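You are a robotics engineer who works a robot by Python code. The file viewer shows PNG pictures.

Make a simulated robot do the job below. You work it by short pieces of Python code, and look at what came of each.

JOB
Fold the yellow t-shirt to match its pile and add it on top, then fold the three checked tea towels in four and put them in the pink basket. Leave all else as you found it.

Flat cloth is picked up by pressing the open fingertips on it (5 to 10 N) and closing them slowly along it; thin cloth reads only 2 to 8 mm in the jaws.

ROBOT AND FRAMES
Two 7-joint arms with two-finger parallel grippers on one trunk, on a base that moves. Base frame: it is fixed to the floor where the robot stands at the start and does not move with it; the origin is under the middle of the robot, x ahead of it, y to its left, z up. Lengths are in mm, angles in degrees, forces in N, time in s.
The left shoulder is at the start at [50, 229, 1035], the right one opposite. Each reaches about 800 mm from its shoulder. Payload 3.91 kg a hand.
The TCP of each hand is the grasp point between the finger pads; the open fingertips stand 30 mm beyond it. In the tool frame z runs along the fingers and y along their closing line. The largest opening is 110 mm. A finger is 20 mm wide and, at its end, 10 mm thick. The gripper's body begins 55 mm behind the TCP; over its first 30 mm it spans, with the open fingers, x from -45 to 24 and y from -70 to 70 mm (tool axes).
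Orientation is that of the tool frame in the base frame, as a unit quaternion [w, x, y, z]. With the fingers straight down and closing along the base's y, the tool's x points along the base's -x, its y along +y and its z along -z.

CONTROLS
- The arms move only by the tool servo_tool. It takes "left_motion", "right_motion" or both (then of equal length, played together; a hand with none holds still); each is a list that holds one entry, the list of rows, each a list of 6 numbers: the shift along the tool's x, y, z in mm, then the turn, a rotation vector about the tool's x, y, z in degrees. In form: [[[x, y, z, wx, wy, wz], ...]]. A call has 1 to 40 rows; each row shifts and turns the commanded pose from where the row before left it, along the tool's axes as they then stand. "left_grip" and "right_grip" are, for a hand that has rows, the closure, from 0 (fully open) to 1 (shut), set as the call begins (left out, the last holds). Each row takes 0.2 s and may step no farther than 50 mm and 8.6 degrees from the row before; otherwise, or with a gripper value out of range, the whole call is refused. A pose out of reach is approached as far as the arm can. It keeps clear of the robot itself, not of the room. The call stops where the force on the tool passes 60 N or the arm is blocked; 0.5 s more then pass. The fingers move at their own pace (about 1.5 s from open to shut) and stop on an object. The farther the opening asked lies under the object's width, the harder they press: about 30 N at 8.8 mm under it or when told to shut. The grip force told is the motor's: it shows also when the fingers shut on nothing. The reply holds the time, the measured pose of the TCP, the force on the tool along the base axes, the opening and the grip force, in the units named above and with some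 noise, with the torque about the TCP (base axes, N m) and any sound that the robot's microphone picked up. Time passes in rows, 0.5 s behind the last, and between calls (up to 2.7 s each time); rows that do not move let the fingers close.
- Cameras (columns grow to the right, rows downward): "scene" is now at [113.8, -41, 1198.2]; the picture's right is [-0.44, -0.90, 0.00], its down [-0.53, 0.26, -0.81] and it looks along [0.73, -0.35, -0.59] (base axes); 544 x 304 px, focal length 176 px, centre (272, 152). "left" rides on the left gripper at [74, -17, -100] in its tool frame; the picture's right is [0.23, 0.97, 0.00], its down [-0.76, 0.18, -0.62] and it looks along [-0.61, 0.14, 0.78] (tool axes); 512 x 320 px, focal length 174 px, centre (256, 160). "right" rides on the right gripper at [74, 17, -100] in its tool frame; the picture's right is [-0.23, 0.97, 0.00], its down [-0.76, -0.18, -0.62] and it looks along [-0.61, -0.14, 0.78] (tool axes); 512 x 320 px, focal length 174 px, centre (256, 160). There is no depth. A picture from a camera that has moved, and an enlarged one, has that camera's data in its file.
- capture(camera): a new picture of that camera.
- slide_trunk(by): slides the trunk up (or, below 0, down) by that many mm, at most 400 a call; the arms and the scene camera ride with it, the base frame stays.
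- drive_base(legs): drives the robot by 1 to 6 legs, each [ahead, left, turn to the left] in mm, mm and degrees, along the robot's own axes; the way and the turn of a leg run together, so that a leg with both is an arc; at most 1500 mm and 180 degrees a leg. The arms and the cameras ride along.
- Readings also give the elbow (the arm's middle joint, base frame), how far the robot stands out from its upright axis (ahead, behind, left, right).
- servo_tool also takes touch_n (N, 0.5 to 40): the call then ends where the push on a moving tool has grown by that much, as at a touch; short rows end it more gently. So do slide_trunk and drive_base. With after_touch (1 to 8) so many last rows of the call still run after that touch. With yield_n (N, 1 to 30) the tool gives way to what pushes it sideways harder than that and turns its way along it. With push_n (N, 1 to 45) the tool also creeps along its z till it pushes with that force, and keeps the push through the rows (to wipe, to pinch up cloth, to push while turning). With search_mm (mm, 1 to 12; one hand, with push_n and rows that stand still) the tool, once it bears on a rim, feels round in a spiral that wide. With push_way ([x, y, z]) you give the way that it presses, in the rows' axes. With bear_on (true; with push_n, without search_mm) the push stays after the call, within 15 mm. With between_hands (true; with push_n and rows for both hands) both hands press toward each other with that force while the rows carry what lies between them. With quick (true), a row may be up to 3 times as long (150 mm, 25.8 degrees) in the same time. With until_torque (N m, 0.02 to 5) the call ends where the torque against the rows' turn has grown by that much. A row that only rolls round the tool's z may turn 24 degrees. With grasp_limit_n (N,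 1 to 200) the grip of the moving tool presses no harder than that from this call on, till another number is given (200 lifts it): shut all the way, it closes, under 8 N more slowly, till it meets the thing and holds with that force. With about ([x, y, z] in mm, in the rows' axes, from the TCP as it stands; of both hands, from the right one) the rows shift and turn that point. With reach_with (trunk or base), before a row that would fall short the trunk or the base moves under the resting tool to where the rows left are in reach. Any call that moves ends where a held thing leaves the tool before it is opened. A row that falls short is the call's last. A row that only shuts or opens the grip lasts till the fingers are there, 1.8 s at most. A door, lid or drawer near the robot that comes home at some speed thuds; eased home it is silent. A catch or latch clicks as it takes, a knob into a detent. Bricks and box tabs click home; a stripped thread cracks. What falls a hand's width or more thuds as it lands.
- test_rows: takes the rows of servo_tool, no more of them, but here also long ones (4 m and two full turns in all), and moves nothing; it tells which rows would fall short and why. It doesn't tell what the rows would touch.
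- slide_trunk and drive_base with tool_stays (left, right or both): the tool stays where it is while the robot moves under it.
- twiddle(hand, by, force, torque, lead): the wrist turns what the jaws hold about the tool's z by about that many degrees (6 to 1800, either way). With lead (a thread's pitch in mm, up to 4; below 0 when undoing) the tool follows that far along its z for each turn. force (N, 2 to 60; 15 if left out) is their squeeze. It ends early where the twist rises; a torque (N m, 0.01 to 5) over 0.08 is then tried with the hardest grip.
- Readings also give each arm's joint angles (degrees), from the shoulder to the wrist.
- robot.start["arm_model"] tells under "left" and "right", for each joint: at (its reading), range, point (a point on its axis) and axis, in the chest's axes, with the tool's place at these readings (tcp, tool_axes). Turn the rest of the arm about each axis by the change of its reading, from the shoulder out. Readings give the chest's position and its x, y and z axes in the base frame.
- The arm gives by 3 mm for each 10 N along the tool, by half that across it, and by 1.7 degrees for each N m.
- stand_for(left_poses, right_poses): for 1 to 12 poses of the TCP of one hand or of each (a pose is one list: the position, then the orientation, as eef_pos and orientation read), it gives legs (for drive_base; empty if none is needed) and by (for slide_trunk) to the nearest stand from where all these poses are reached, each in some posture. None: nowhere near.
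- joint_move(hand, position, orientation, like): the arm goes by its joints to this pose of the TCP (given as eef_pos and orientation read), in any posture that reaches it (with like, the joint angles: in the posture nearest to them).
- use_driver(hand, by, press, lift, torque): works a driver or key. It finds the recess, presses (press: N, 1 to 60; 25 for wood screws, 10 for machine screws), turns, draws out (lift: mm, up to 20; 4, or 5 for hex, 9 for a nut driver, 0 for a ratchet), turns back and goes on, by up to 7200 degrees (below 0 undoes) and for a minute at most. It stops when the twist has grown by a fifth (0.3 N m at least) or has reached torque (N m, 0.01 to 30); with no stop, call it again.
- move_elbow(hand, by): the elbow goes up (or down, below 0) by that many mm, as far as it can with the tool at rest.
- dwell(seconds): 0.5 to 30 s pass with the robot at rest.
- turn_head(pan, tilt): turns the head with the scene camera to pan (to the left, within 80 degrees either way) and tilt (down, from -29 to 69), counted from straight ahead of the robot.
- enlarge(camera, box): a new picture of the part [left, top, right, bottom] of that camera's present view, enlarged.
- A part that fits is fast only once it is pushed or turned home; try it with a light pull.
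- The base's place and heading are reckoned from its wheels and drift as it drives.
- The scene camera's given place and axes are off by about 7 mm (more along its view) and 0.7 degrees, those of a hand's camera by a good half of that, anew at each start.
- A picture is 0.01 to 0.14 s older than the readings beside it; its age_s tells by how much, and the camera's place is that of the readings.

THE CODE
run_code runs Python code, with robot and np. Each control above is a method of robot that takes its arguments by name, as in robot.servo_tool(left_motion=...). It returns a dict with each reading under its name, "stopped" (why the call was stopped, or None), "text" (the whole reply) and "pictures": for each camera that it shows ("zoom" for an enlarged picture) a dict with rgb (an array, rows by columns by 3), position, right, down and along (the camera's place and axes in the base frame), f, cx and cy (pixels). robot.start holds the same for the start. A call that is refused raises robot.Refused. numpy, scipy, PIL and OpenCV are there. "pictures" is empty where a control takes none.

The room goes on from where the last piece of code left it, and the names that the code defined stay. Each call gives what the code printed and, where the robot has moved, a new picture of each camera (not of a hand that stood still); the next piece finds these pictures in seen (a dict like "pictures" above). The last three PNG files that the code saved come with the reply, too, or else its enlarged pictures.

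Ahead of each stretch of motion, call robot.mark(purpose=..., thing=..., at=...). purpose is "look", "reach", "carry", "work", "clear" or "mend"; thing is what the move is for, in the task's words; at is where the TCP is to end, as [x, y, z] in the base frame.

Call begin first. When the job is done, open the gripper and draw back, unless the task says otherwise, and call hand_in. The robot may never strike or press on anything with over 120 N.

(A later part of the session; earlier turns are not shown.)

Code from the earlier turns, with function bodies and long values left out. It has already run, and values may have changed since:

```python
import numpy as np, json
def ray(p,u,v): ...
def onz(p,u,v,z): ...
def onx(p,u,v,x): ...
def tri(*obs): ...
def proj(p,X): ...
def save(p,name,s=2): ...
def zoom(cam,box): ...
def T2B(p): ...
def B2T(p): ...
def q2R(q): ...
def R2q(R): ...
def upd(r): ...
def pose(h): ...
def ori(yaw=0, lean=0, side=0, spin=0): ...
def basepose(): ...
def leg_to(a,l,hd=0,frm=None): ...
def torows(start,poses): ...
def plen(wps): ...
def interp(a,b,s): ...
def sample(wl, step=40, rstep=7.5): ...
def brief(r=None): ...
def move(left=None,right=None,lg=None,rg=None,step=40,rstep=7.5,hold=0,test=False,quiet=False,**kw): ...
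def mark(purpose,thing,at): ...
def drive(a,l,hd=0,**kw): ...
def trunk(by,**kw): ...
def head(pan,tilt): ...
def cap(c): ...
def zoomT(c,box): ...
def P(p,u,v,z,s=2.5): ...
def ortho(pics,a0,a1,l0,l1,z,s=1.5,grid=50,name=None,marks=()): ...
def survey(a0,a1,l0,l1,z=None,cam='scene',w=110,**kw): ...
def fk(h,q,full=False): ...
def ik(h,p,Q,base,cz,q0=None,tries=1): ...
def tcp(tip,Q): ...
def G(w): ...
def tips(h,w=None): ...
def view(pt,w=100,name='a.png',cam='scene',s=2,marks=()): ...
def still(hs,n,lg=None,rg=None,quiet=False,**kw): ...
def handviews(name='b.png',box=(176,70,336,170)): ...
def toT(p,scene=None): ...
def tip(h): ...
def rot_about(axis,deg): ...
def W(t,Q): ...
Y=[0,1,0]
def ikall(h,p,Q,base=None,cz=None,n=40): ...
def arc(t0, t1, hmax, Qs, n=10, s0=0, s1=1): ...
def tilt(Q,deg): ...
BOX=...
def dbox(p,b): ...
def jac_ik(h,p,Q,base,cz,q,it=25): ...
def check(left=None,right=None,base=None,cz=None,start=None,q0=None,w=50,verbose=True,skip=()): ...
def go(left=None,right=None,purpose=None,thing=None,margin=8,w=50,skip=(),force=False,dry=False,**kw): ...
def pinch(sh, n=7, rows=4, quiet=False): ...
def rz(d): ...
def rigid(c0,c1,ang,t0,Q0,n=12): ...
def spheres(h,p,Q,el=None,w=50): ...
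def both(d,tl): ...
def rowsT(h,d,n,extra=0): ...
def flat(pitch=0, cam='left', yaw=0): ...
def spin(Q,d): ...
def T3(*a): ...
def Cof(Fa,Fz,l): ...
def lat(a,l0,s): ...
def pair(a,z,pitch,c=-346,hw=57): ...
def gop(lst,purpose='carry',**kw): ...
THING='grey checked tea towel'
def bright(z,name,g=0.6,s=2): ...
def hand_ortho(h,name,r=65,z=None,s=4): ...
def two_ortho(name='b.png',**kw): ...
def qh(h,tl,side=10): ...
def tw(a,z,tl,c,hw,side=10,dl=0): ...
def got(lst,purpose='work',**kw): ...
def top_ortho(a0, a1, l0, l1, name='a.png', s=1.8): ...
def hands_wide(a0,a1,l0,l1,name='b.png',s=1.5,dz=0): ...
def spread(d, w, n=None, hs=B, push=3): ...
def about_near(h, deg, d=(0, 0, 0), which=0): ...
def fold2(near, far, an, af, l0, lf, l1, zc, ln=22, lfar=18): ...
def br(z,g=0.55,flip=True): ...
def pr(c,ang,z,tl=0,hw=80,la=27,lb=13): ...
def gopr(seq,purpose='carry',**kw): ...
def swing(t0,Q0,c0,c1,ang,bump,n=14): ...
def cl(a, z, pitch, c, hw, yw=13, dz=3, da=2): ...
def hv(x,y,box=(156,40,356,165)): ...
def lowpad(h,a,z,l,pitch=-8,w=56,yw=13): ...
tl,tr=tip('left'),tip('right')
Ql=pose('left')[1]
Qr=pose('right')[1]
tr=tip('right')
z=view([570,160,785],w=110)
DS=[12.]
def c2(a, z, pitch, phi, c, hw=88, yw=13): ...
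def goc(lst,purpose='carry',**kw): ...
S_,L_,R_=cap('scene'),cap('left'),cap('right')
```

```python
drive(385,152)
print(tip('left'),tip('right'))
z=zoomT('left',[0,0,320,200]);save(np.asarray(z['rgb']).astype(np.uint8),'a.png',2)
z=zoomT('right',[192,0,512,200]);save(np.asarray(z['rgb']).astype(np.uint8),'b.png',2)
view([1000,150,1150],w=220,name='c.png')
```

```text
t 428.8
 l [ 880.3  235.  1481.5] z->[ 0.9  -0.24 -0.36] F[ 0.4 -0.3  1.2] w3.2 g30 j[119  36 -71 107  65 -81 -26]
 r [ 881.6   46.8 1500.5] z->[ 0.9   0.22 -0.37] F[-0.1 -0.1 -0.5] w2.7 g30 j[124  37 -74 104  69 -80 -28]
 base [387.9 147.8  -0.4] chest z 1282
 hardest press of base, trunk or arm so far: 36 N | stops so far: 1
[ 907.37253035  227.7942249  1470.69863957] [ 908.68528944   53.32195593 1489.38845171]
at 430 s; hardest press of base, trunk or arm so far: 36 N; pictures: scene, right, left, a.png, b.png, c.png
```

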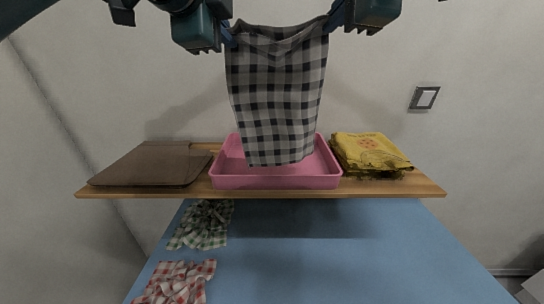

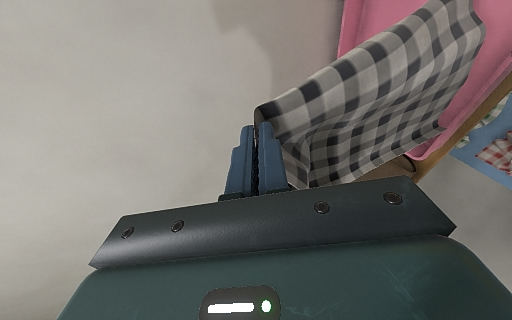

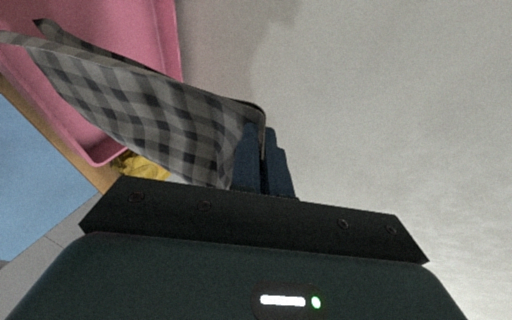

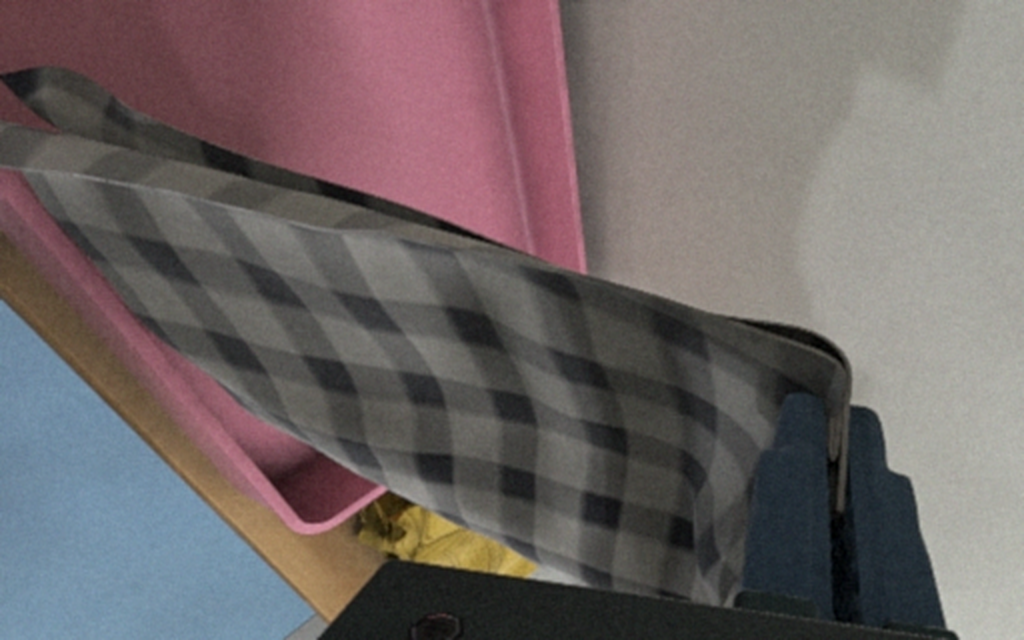

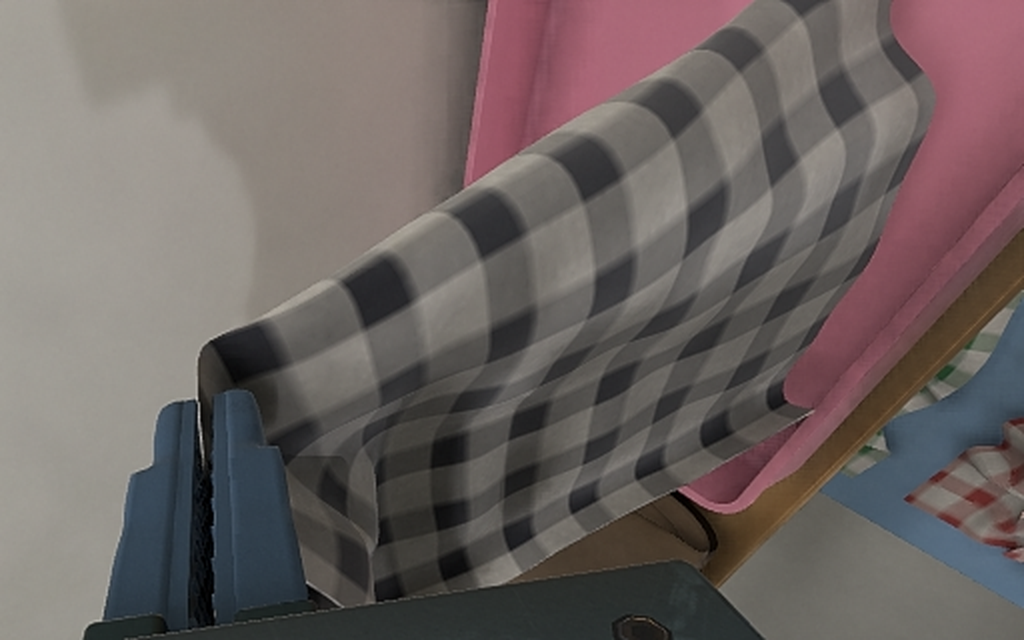

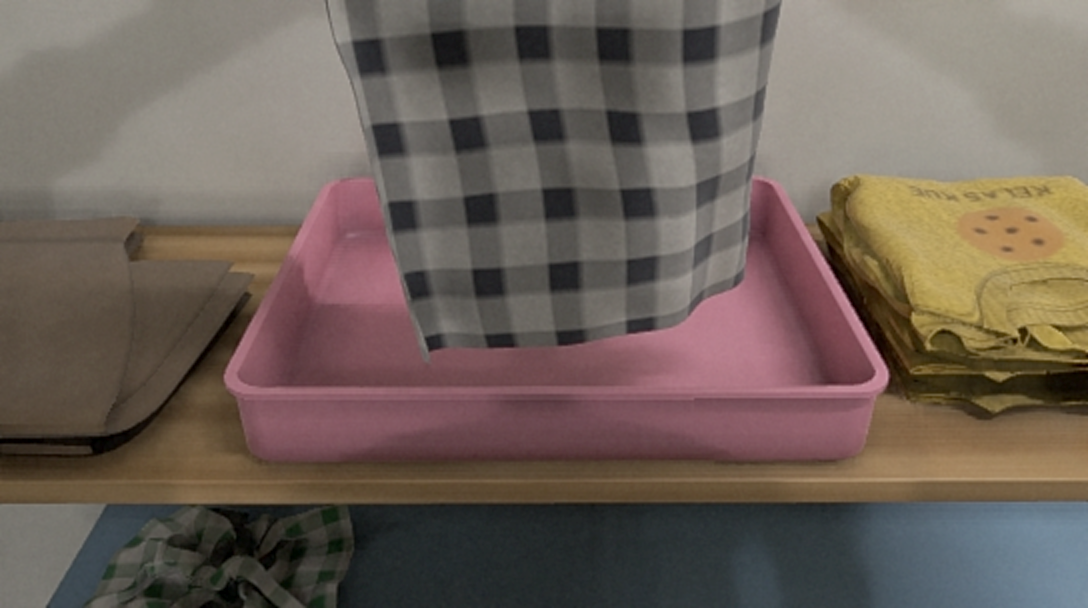

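```python
z=view([1000,150,1150],w=220,name='c.png')
for uv in[(224,378),(888,374),(560,397),(560,387),(330,181),(778,181),(350,178)]:print(uv,onz(z,uv[0]/2,uv[1]/2,1166).round())
print('base of basket',onz(z,560/2,460/2,1108).round(),'floor far',onz(z,350/2,238/2,1112).round())
S_,L_,R_=cap('scene'),cap('left'),cap('right')
print(tri((z,428/2,360/2),(R_,192+812*320/1024,412*200/640)),tri((z,742/2,283/2),(R_,470,0)),tri((z,688/2,320/2),(R_,192+935*320/1024,95*200/640)))
c=152
lay=[(945,1450,25,90,c,89.5),(950,1408,28,90,c,89.5),(975,1385,30,90,c,89.5),(1100,1268,42,90,c,89.5),(1104,1250,45,90,c,89.5),(1040,1188,62,50,c,89.5),(990,1142,78,20,c,89.5),(978,1128,82,5,c,89.5)]
goc(lay,dry=True,skip=(('finger','basket'),))
```

```text
(224, 378) [ 898.  330. 1166.]
(888, 374) [ 901.  -38. 1166.]
(560, 397) [ 881.  144. 1166.]
(560, 387) [ 890.  144. 1166.]
(330, 181) [1164.  327. 1166.]
(778, 181) [1163.  -38. 1166.]
(350, 178) [1170.  312. 1166.]
base of basket [ 896.  144. 1108.] floor far [1167.  318. 1112.]
(array([ 886.40236836,  212.93982519, 1184.61000409]), [1.991725870293517, 1.9917258702936167]) (array([ 936.647554  ,   42.6047232 , 1205.38854489]), [2.2846809145292344, 2.284680914529194]) (array([ 915.28727492,   73.31976529, 1192.67154586]), [0.004776905388694671, 0.004776905388768436])
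 check n=20 [(15, ('r', 'finger', 'shelf'), 19), (18, ('l', 'finger', 'shelf'), 19), (23, ('r', 'cam', 'pile'), 19), (28, ('r', 'body', 'basket'), 19), (31, ('l', 'body', 'basket'), 19)] ik {'l': (0, [91, 24, -81, 67, 91, -85, -47]), 'r': (0, [93, 25, -84, 74, 93, -83, -42])}
at 431 s; hardest press of base, trunk or arm so far: 36 N; pictures: scene, c.png
```

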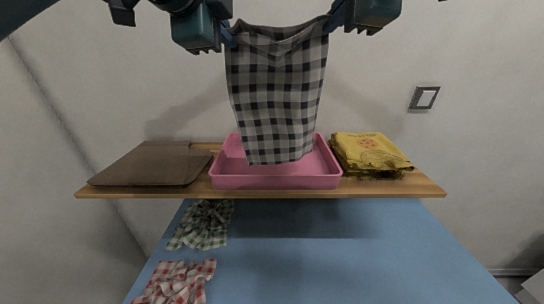

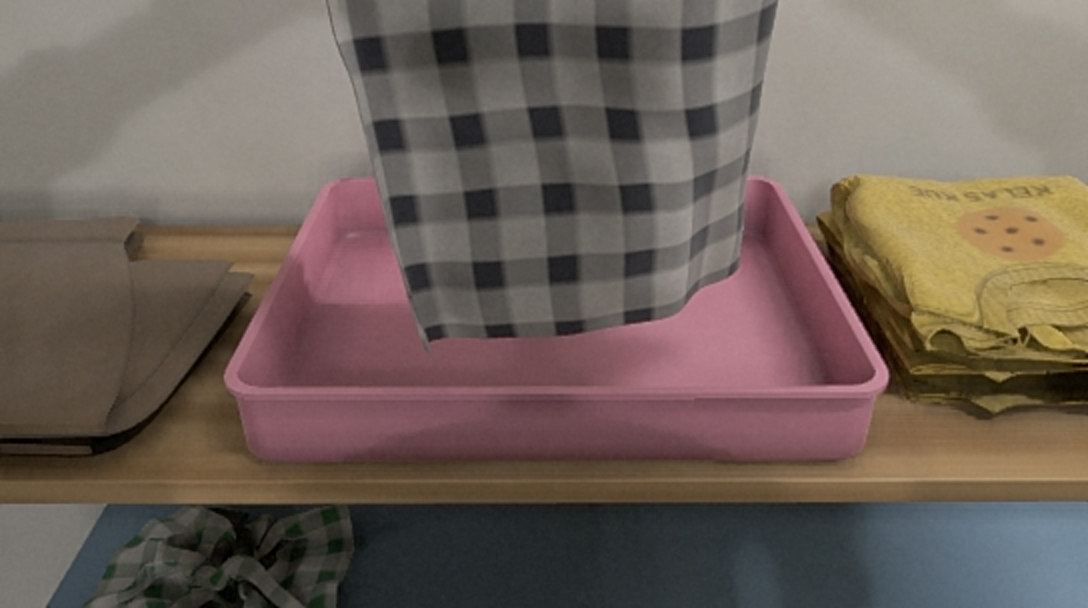

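```python
BOX['basket']=([882,-40,1108],[1174,332,1169]);BOX['pile']=([920,-260,1108],[1160,-58,1188])
SK=(('finger','basket'),)
DS[0]=6.
c=148
r=goc([(932,1472,23,90,c,89.5),(942,1425,26,90,c,89.5),(952,1402,28,90,c,89.5),(985,1376,30,90,c,89.5),(1045,1325,36,90,c,89.5)],'work',step=20,skip=SK)
view([1000,150,1150],w=180,name='a.png')
z=zoomT('left',[0,0,320,200]);save(np.asarray(z['rgb']).astype(np.uint8),'b.png',2)
z=zoomT('right',[192,0,512,200]);save(np.asarray(z['rgb']).astype(np.uint8),'c.png',2)
```

```text
check n=9 [] ik {'l': (0, [103, 31, -79, 87, 64, -67, -36]), 'r': (0, [107, 30, -83, 85, 67, -65, -36])}
t 434.6
 l [1020.5  244.1 1338.5] z->[ 0.79 -0.23 -0.57] F[0.1 0.1 1. ] w3.2 g31 j[103  31 -78  86  64 -67 -37]
 r [1021.1   52.5 1345.5] z->[ 0.79  0.22 -0.57] F[-0.4 -0.1 -0.6] w2.7 g30 j[106  30 -82  85  66 -65 -37]
 base [388.2 147.7  -0.4] chest z 1282
 left joints allow a turn about the tool's z of: [140.0, -260.0] | right joints allow a turn about the tool's z of: [260.0, -140.0] | hardest press of base, trunk or arm so far: 36 N | stops so far: 1
at 435 s; hardest press of base, trunk or arm so far: 36 N; pictures: scene, right, left, a.png, b.png, c.png
```

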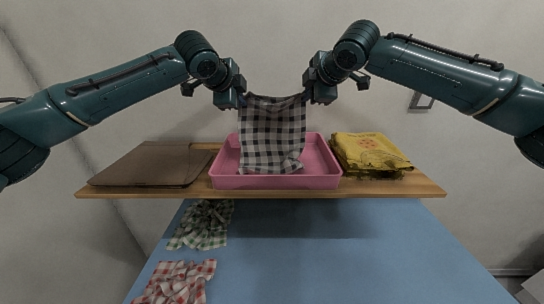

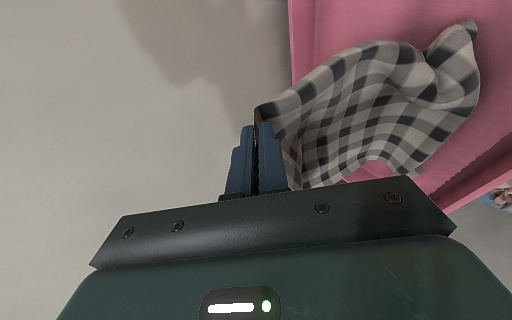

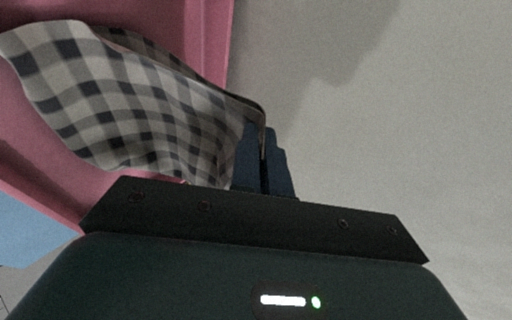

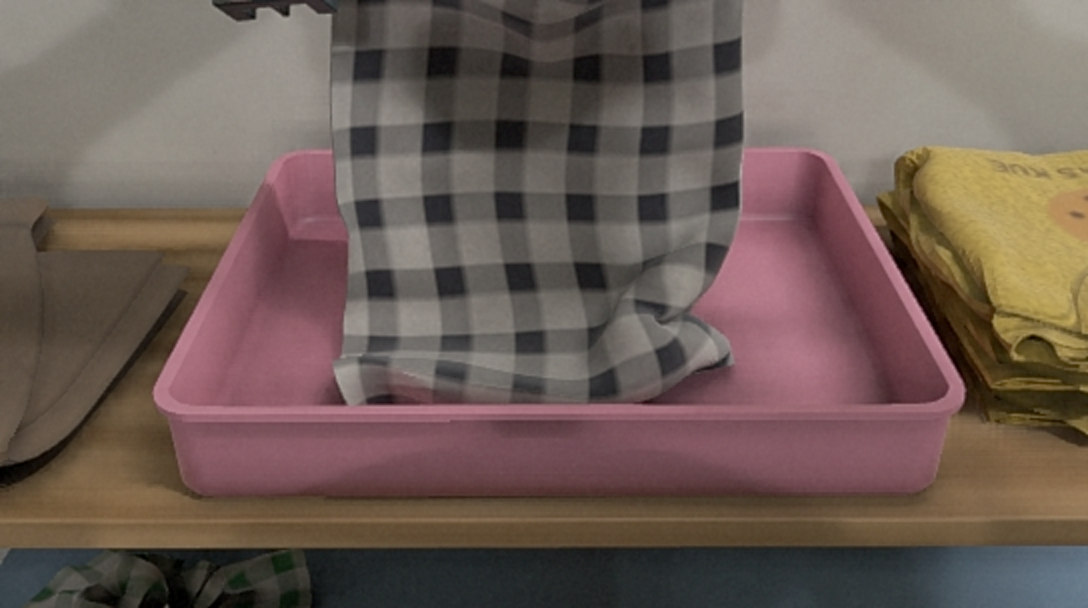

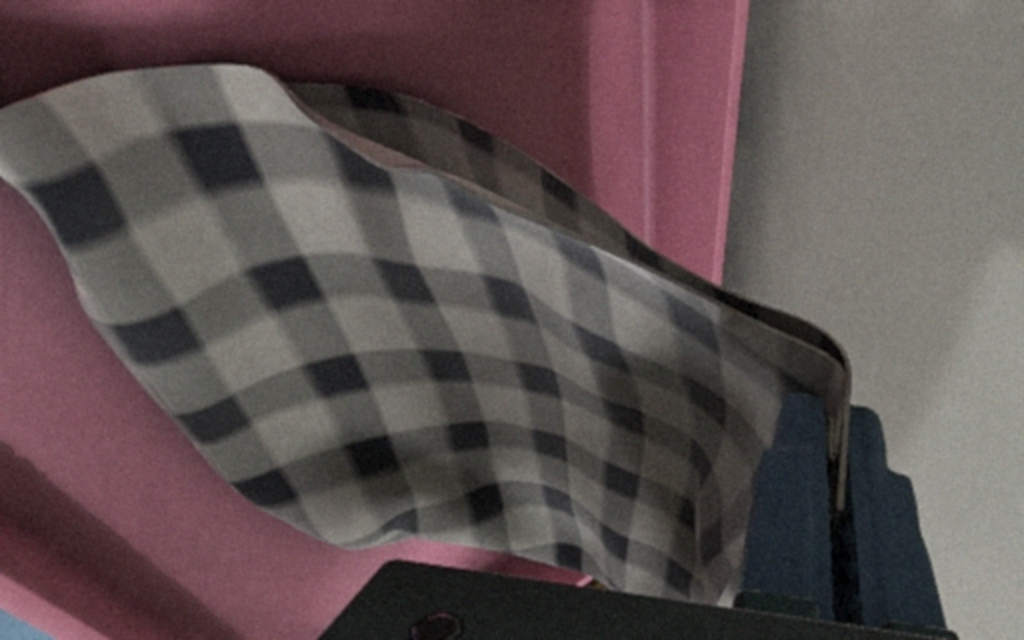

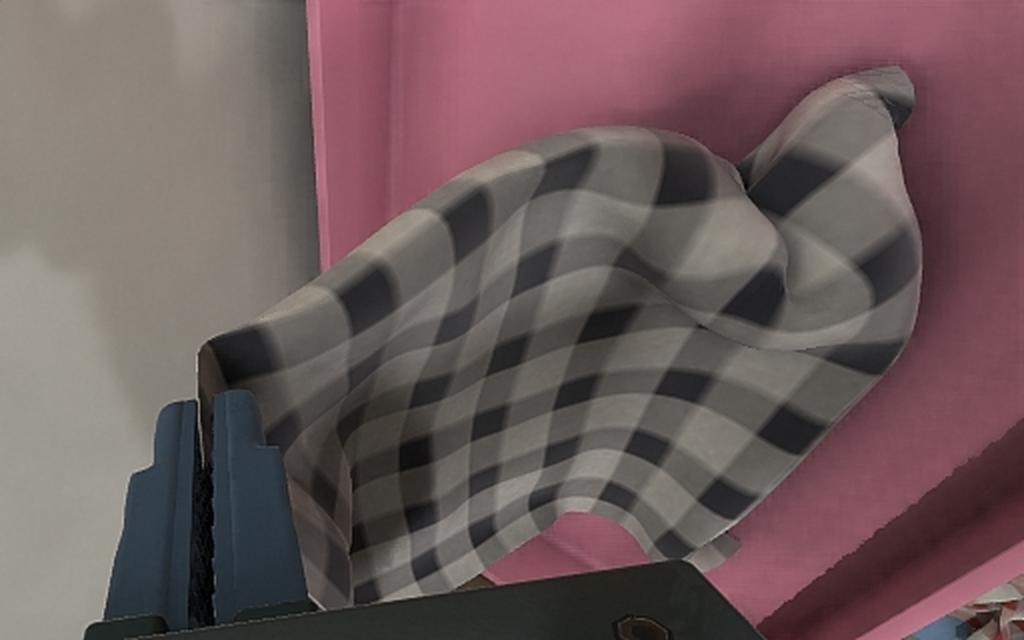

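```python
r=goc([(1020,1400,30,90,c,89.5),(975,1478,22,90,c,89.5),(850,1478,22,90,c,89.5),(838,1460,22,90,c,89.5),(840,1412,24,90,c,89.5)],'mend',step=28,skip=SK,quiet=True)
r=goc([(900,1402,27,90,c,89.5),(975,1365,31,90,c,89.5),(1030,1320,36,90,c,89.5)],'work',step=20,skip=SK)
view([980,150,1180],w=200,name='a.png')
z=zoomT('left',[0,0,320,200]);save(np.asarray(z['rgb']).astype(np.uint8),'b.png',2)
z=zoomT('right',[192,0,512,200]);save(np.asarray(z['rgb']).astype(np.uint8),'c.png',2)
```

```text
check n=15 [] ik {'l': (0, [118, 43, -70, 127, 66, -88, -13]), 'r': (0, [121, 42, -73, 125, 68, -85, -13])}
 check n=9 [] ik {'l': (0, [103, 33, -79, 91, 63, -68, -33]), 'r': (0, [107, 32, -83, 90, 66, -66, -33])}
t 441.3
 l [1006.   244.6 1334.5] z->[ 0.79 -0.22 -0.57] F[-0.1  0.1  1.2] w3.2 g30 j[103  32 -79  90  62 -68 -34]
 r [1006.5   51.9 1341.8] z->[ 0.79  0.23 -0.57] F[-0.5 -0.1 -0.5] w2.7 g30 j[106  32 -82  89  65 -66 -34]
 base [388.1 147.8  -0.4] chest z 1282
 left joints allow a turn about the tool's z of: [140.0, -260.0] | right joints allow a turn about the tool's z of: [260.0, -140.0] | hardest press of base, trunk or arm so far: 36 N | stops so far: 1
at 442 s; hardest press of base, trunk or arm so far: 36 N; pictures: scene, right, left, a.png, b.png, c.png
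```

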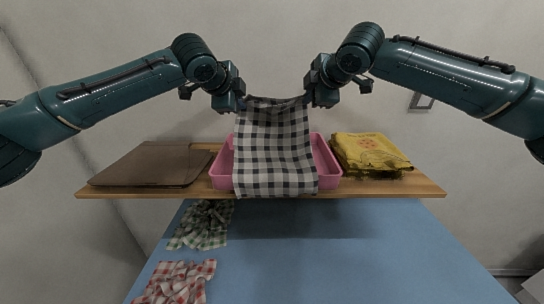

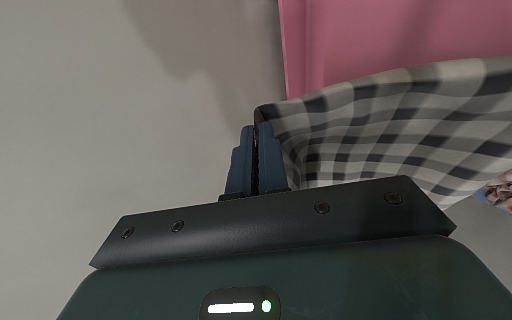

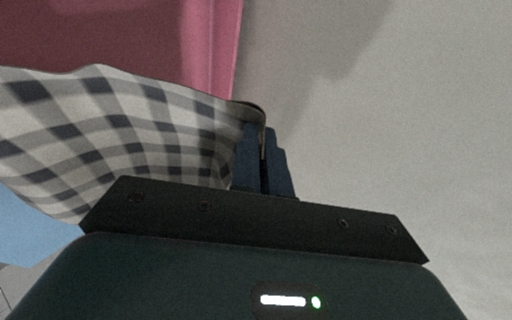

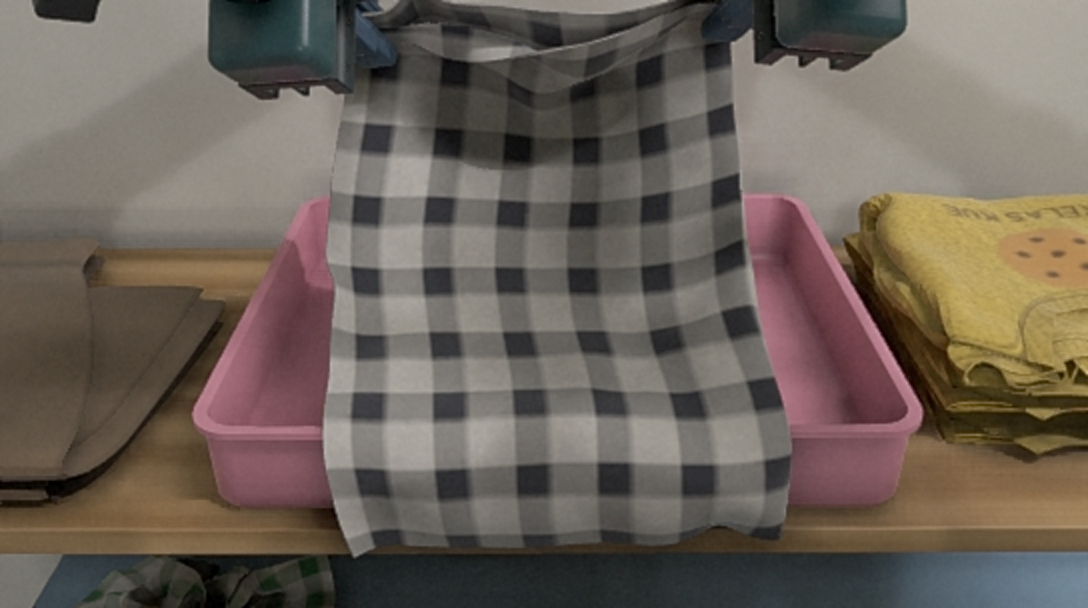

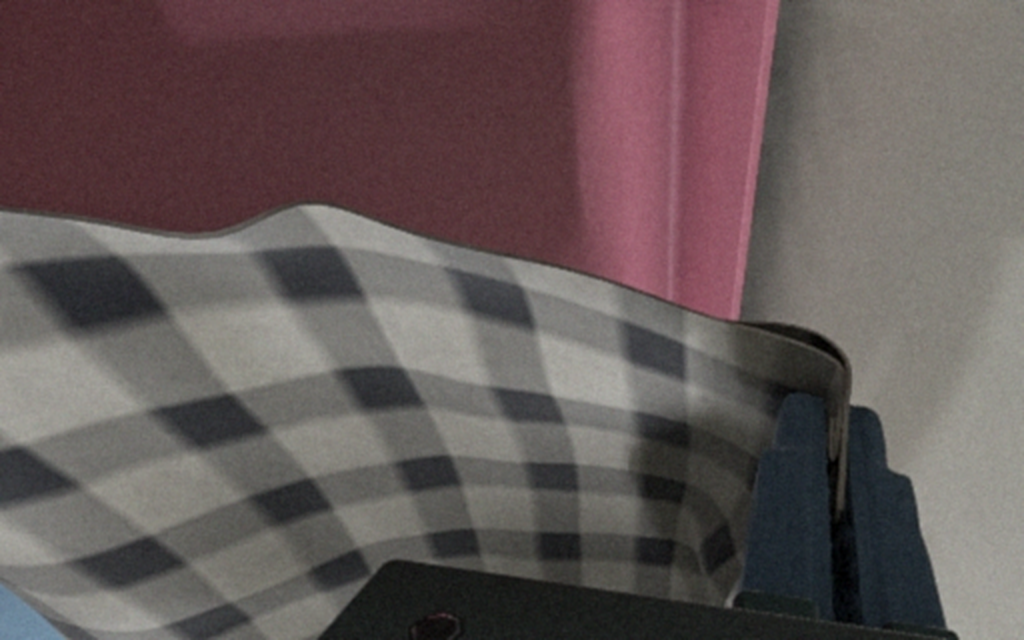

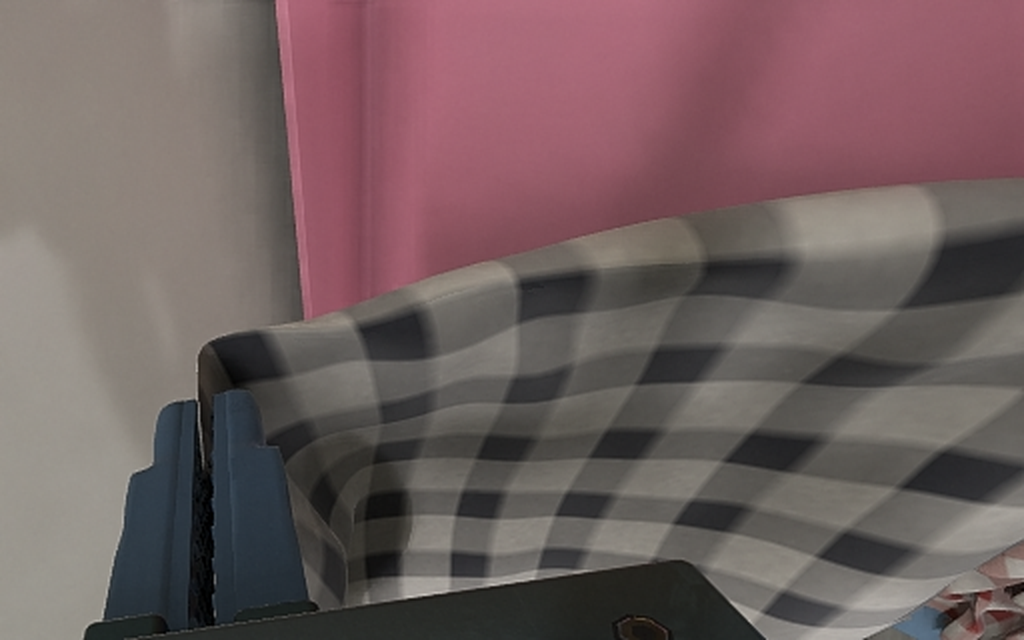

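```python
r=goc([(1085,1312,39,90,c,89.5),(1122,1305,42,90,c,89.5)],'work',step=14,skip=SK)
view([980,150,1180],w=200,name='a.png')
z=zoomT('left',[0,0,320,200]);save(np.asarray(z['rgb']).astype(np.uint8),'b.png',2)
z=zoomT('right',[192,0,512,200]);save(np.asarray(z['rgb']).astype(np.uint8),'c.png',2)
```

```text
check n=4 [] ik {'l': (0, [102, 19, -78, 57, 72, -63, -54]), 'r': (0, [104, 17, -81, 55, 75, -62, -55])}
t 443.9
 l [1100.6  243.5 1320. ] z->[ 0.72 -0.22 -0.66] F[-0.4 -0.2  1. ] w3.2 g30 j[102  17 -78  55  72 -63 -55]
 r [1100.9   51.  1327.8] z->[ 0.72  0.22 -0.65] F[-0.2 -0.1 -0.4] w2.7 g30 j[104  17 -81  53  75 -62 -56]
 base [388.2 147.7  -0.4] chest z 1281
 left joints allow a turn about the tool's z of: [110.0, -270.0] | right joints allow a turn about the tool's z of: [230.0, -110.0] | hardest press of base, trunk or arm so far: 36 N | stops so far: 1
at 444 s; hardest press of base, trunk or arm so far: 36 N; pictures: scene, right, left, a.png, b.png, c.png
```

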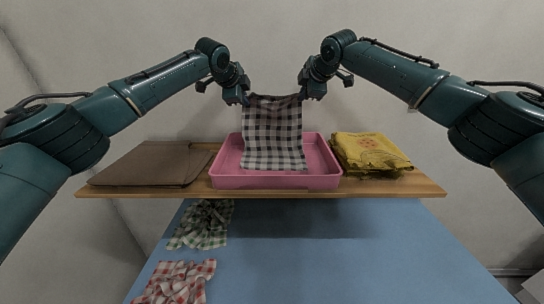

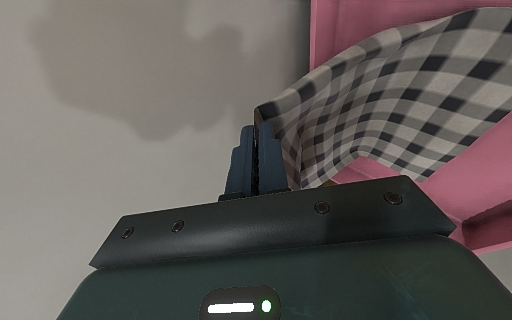

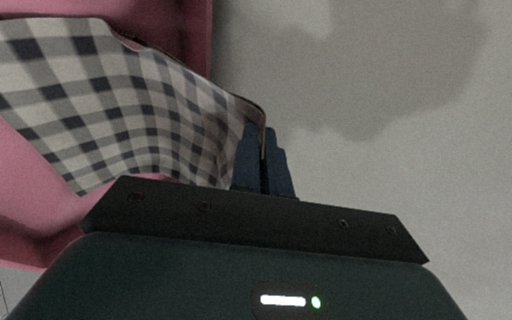

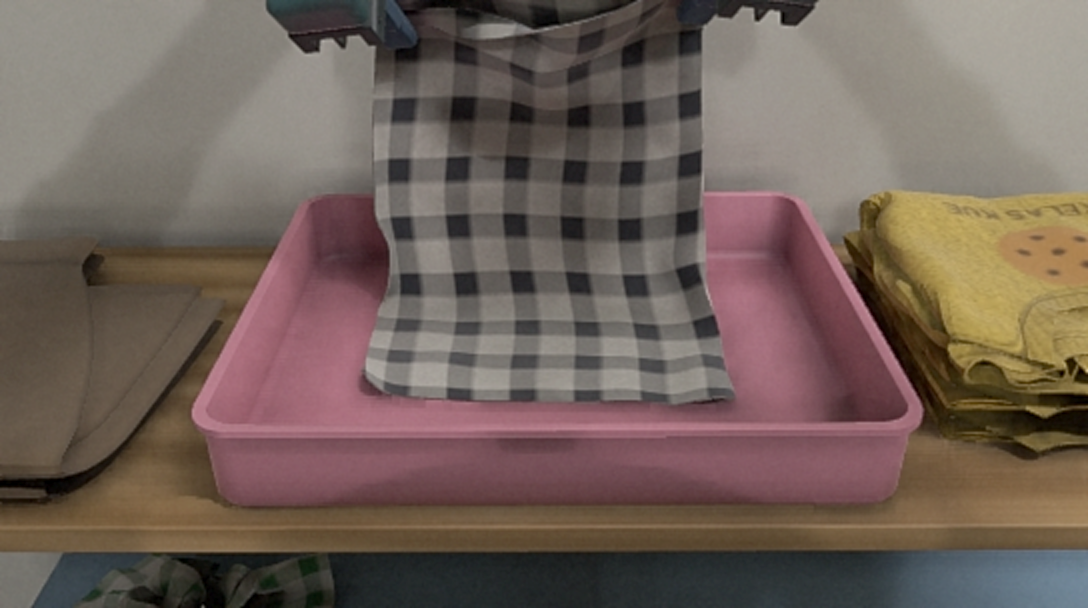

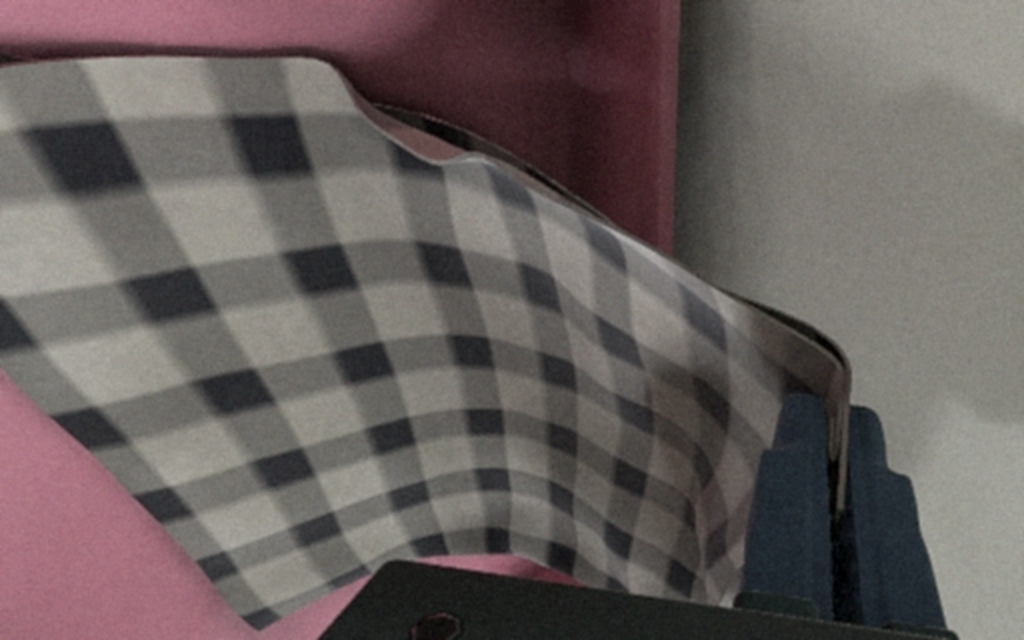

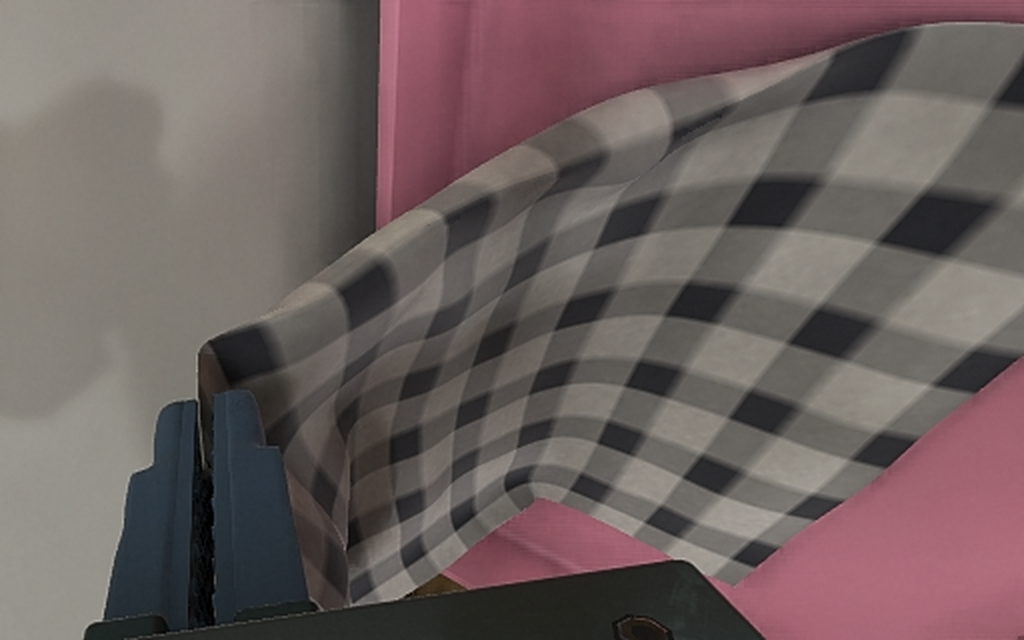

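```python
z=view([980,150,1180],w=200,name='a.png');L_,R_=cap('left'),cap('right')
print('scene',[onz(z,u/2,v/2,1116).round() for u,v in[(385,395),(550,402),(735,400)]])
print('L',[onz(L_,u*320/1024,v*200/640,1120).round() for u,v in[(0,372),(255,630)]],'R',[onz(R_,192+u*320/1024,v*200/640,1114).round() for u,v in[(1024,357),(735,587)]])
print(tri((z,735/2,400/2),(L_,255*320/1024,630*200/640)),tri((z,380/2,392/2),(R_,192+735*320/1024,587*200/640)))
print('far wall foot',onz(R_,192+472*320/1024,60*200/640,1112),onz(z,740/2,258/2,1112))
```

```text
scene [array([ 984.,  249., 1116.]), array([ 976.,  149., 1116.]), array([ 978.,   39., 1116.])]
L [array([ 973.,  184., 1120.]), array([ 963.,   26., 1120.])] R [array([ 972.,  115., 1114.]), array([ 982.,  266., 1114.])]
(array([ 964.77300489,   40.55642989, 1128.4307551 ]), [2.6913219080923962, 2.691321908092644]) (array([ 982.71441272,  253.14543142, 1121.18837222]), [2.5481594987530114, 2.5481594987529825])
far wall foot [1159.81814545   41.04033681 1112.        ] [1170.06626427    1.2043073  1112.        ]
at 444 s; hardest press of base, trunk or arm so far: 36 N; pictures: a.png
```

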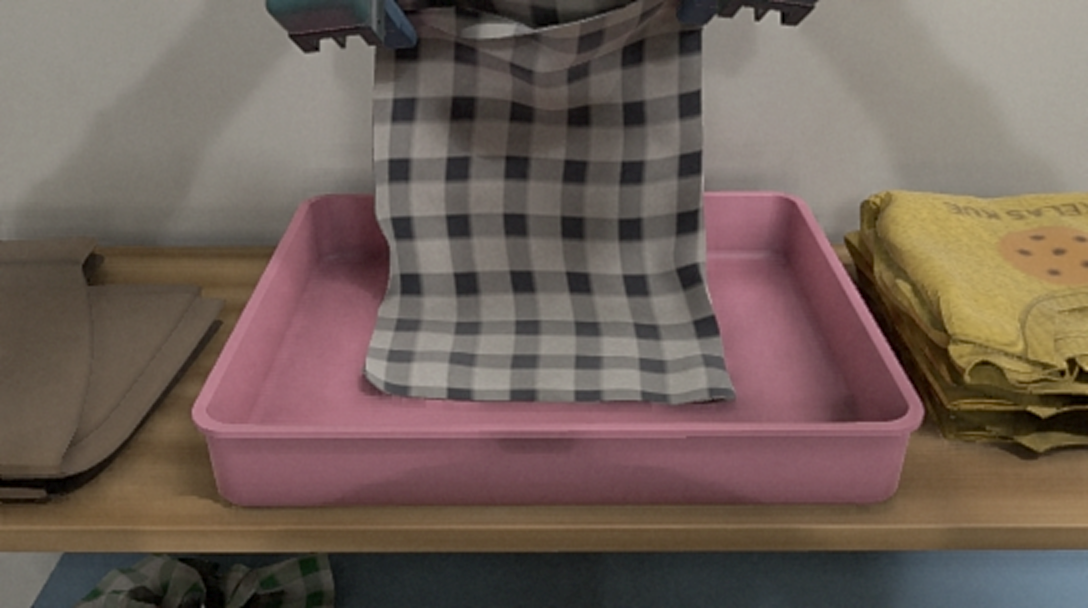

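```python
P_=[]
for ds,x in[(7,(1130,1268,45,90)),(8,(1122,1243,48,85)),(12,(1075,1196,60,50)),(16,(1030,1153,72,25)),(17,(1010,1135,78,10))]:
    DS[0]=ds;P_.append(c2(*x,c,89.5))
r=go([p[0] for p in P_],[p[1] for p in P_],'work',w=4,step=16,skip=SK)
print(tip('left'),tip('right'))
view([1030,150,1130],w=160,name='a.png')
handviews(box=(106,20,406,207))
```

```text
check n=9 [(23, ('l', 'finger', 'shelf'), 8), (23, ('r', 'cam', 'pile'), 8), (23, ('r', 'finger', 'shelf'), 8), (31, ('l', 'body', 'basket'), 8), (32, ('r', 'body', 'basket'), 8)] ik {'l': (0, [91, 19, -79, 58, 88, -83, -52]), 'r': (0, [93, 24, -83, 70, 90, -81, -46])}
t 447.2
 l [1020.2  245.5 1163.7] z->[ 0.2  -0.23 -0.95] F[-0.1 -0.1  1.1] w3.4 g30 j[ 91  18 -79  56  88 -83 -54]
 r [ 986.3   51.9 1163.3] z->[ 0.2   0.22 -0.95] F[-0.3 -0.1 -0.1] w2.7 g30 j[ 93  24 -83  69  90 -81 -46]
 base [388.2 147.7  -0.4] chest z 1283
 left joints allow a turn about the tool's z of: [110.0, -220.0] | right joints allow a turn about the tool's z of: [220.0, -120.0] | hardest press of base, trunk or arm so far: 36 N | stops so far: 1
[1026.17201806  238.58840435 1135.13238301] [ 992.41575326   58.58176626 1134.68795803]
at 447 s; hardest press of base, trunk or arm so far: 36 N; pictures: scene, right, left, a.png, b.png
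```

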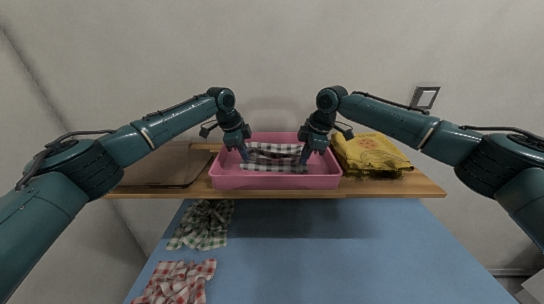

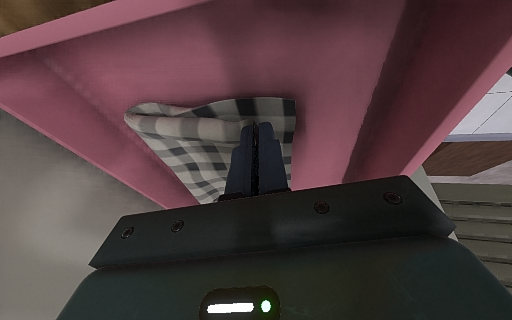

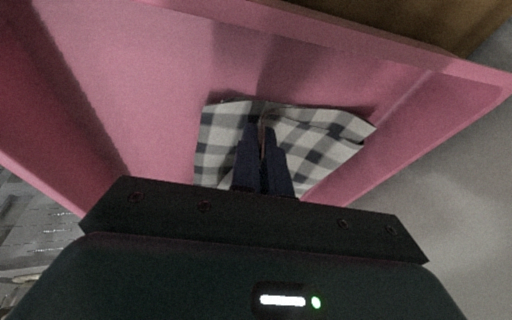

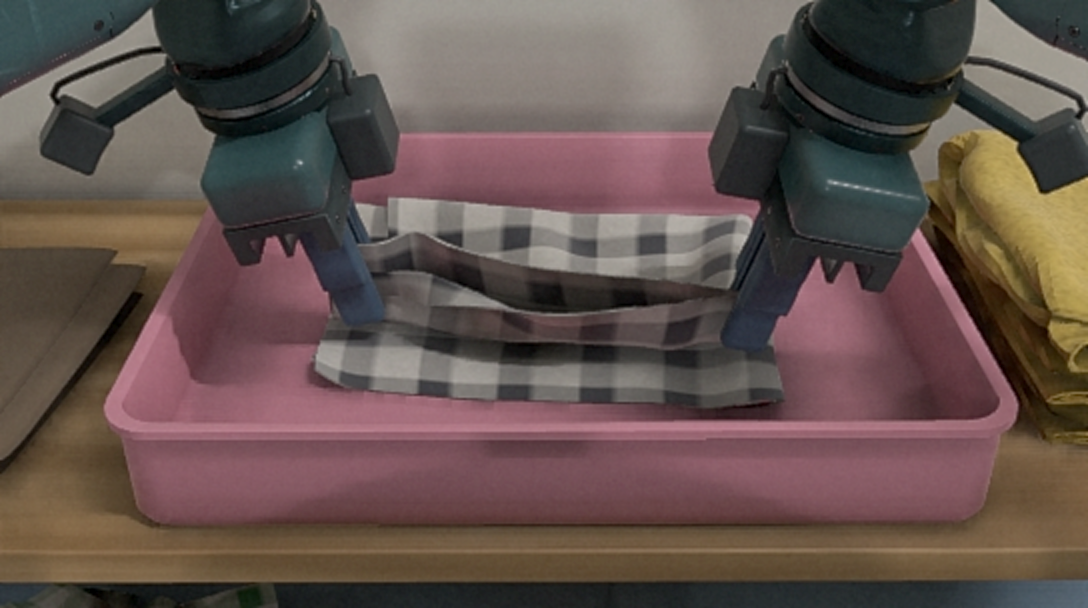

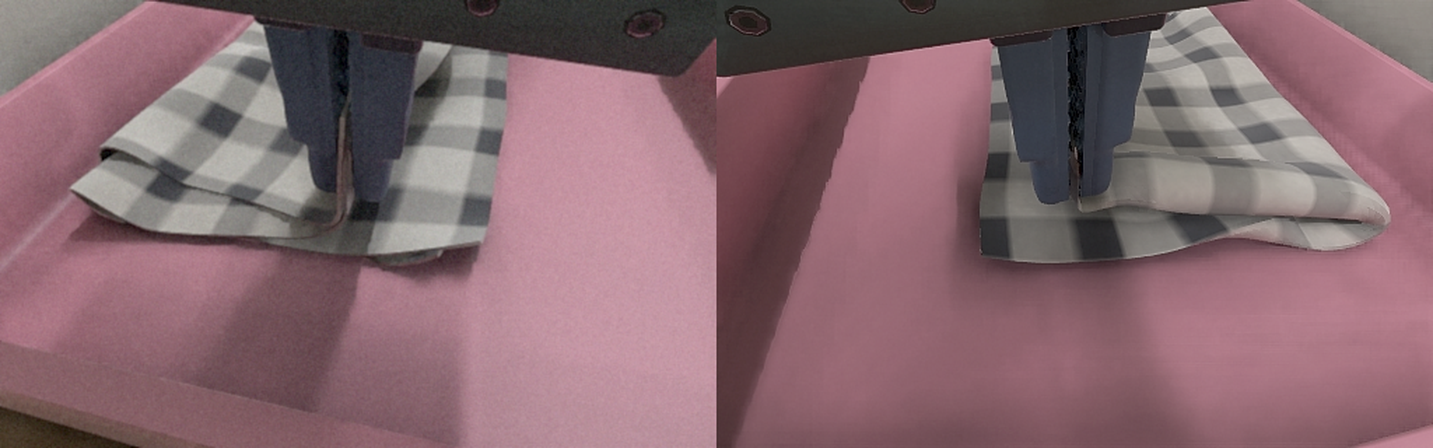

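```python
QL=rot_about(Y,86)@flat(0,'left',-13);QR=rot_about(Y,86)@flat(0,'right',13)
r=go([W([1021,239,1134],QL)],[W([985,58,1131],QR)],'work',w=4,step=8,skip=SK,quiet=True)
r=go([W([994,239,1136],QL)],[W([966,58,1133],QR)],'clear',w=28,step=7,skip=SK,lg=G(56),rg=G(42),hold=1,quiet=True)
r=go([W([985,240,1165],QL),W([965,260,1235],QL)],[W([958,57,1165],QR),W([950,45,1235],QR)],'clear',w=28,step=25,skip=SK)
view([1030,150,1130],w=160,name='a.png')
handviews(box=(106,20,406,207))
```

```text
check n=2 [(20, ('r', 'finger', 'shelf'), 1), (23, ('l', 'finger', 'shelf'), 0), (23, ('r', 'cam', 'pile'), 0), (35, ('r', 'body', 'basket'), 0)] ik {'l': (0, [92, 14, -78, 46, 92, -90, -57]), 'r': (0, [93, 20, -83, 62, 96, -87, -49])}
 check n=2 [(21, ('r', 'finger', 'shelf'), 0), (23, ('l', 'finger', 'shelf'), 0), (24, ('r', 'cam', 'pile'), 0)] ik {'l': (0, [91, 20, -78, 59, 92, -90, -50]), 'r': (0, [93, 23, -82, 69, 95, -87, -45])}
 check n=5 [] ik {'l': (0, [100, 23, -73, 63, 96, -100, -47]), 'r': (0, [102, 23, -78, 67, 100, -98, -44])}
t 451.1
 l [ 963.4  266.9 1264.6] z->[ 0.07 -0.22 -0.97] F[-0.  -0.2  0.7] w55.2 g0 j[ 100   22  -74   62   96 -100  -48]
 r [ 947.6   39.1 1264.6] z->[ 0.07  0.22 -0.97] F[-0.1 -0.  -0.1] w41.7 g0 j[102  24 -78  67 100 -98 -45]
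 base [388.2 147.7  -0.4] chest z 1283
 left joints allow a turn about the tool's z of: [120.0, -220.0] | right joints allow a turn about the tool's z of: [220.0, -120.0] | hardest press of base, trunk or arm so far: 36 N | stops so far: 1
at 451 s; hardest press of base, trunk or arm so far: 36 N; pictures: scene, right, left, a.png, b.png
```

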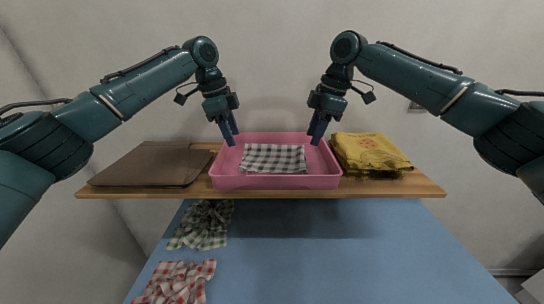

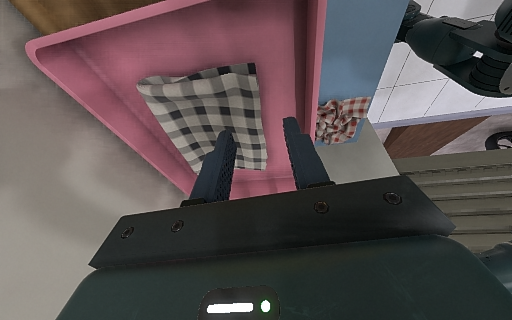

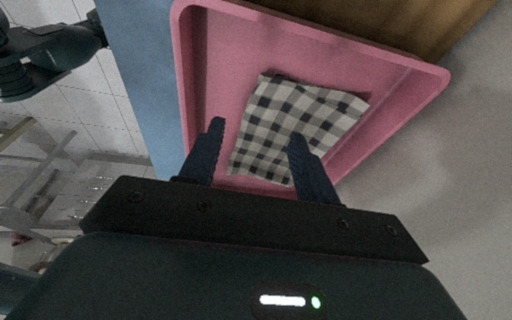

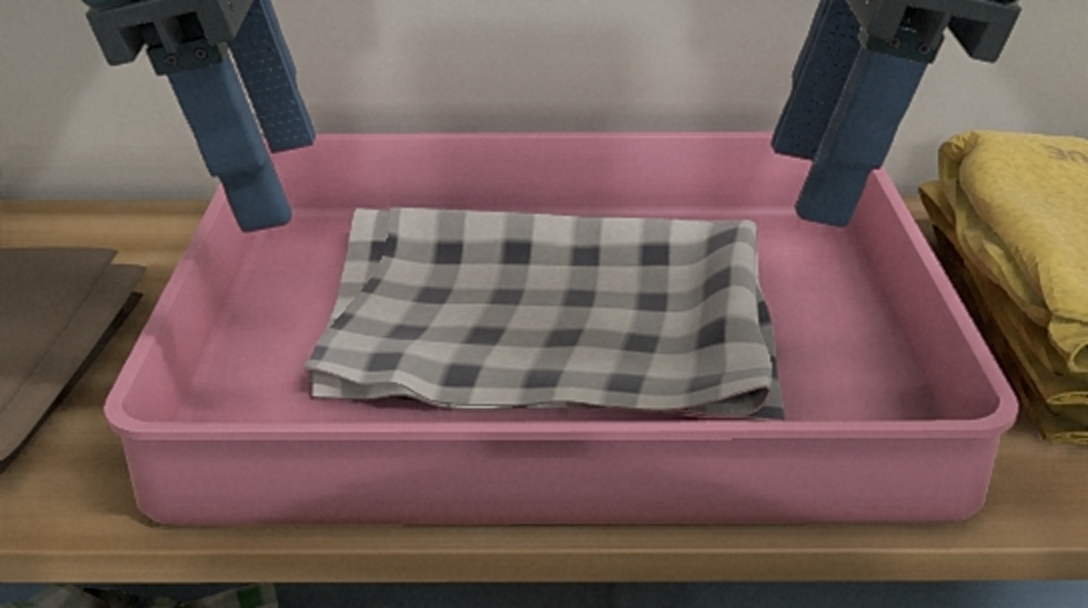

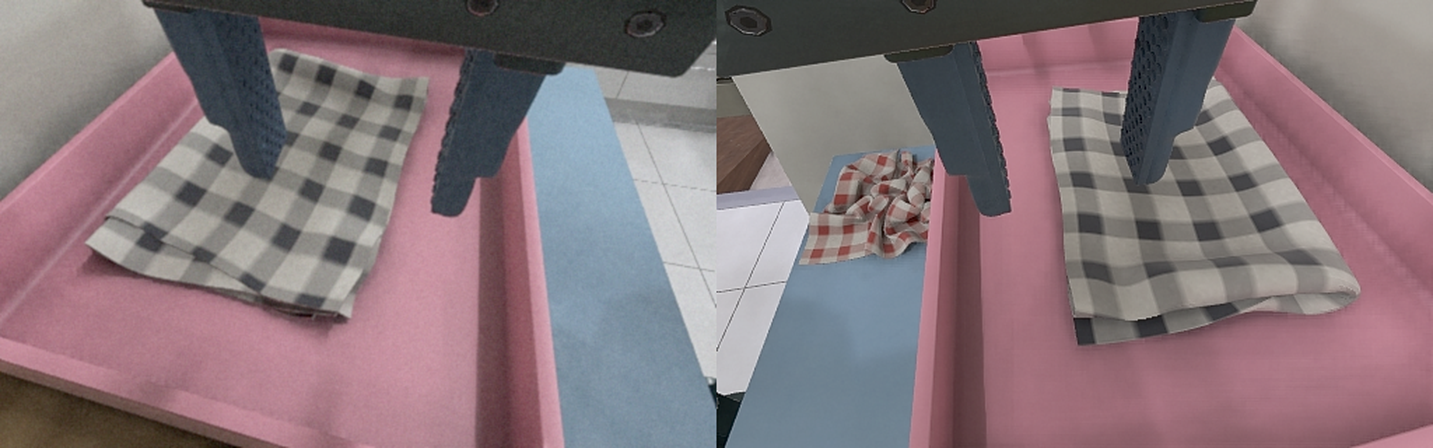

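```python
THING='red checked tea towel'
e=tw(850,1235,-15,148,150)
r=go([e[0]],[e[1]],'reach',w=20,lg=G(40),rg=G(40),quiet=True)
mark('reach',THING,[700,480,900])
drive(270,385,quiet=True) if False else drive(270,385)
print(tip('left'),tip('right'))
```

```text
check n=6 [] ik {'l': (0, [99, 45, -70, 108, 96, -97, -27]), 'r': (0, [103, 45, -76, 107, 97, -93, -27])}
t 455.1
 l [ 721.9  544.5 1265.5] z->[ 0.26 -0.17 -0.95] F[-0.5 -0.3  0.8] w40.3 g0 j[100  45 -71 107  96 -96 -27]
 r [ 724.   234.3 1260.7] z->[ 0.25  0.17 -0.95] F[-0.6 -0.1 -0.3] w41.7 g0 j[104  45 -77 107  97 -93 -28]
 base [266.4 386.5   0.5] chest z 1282
 hardest press of base, trunk or arm so far: 36 N | stops so far: 1
[ 729.6826357   539.29640721 1236.98323535] [ 731.55481633  239.48089703 1232.11883907]
at 455 s; hardest press of base, trunk or arm so far: 36 N; pictures: scene, right, left
```

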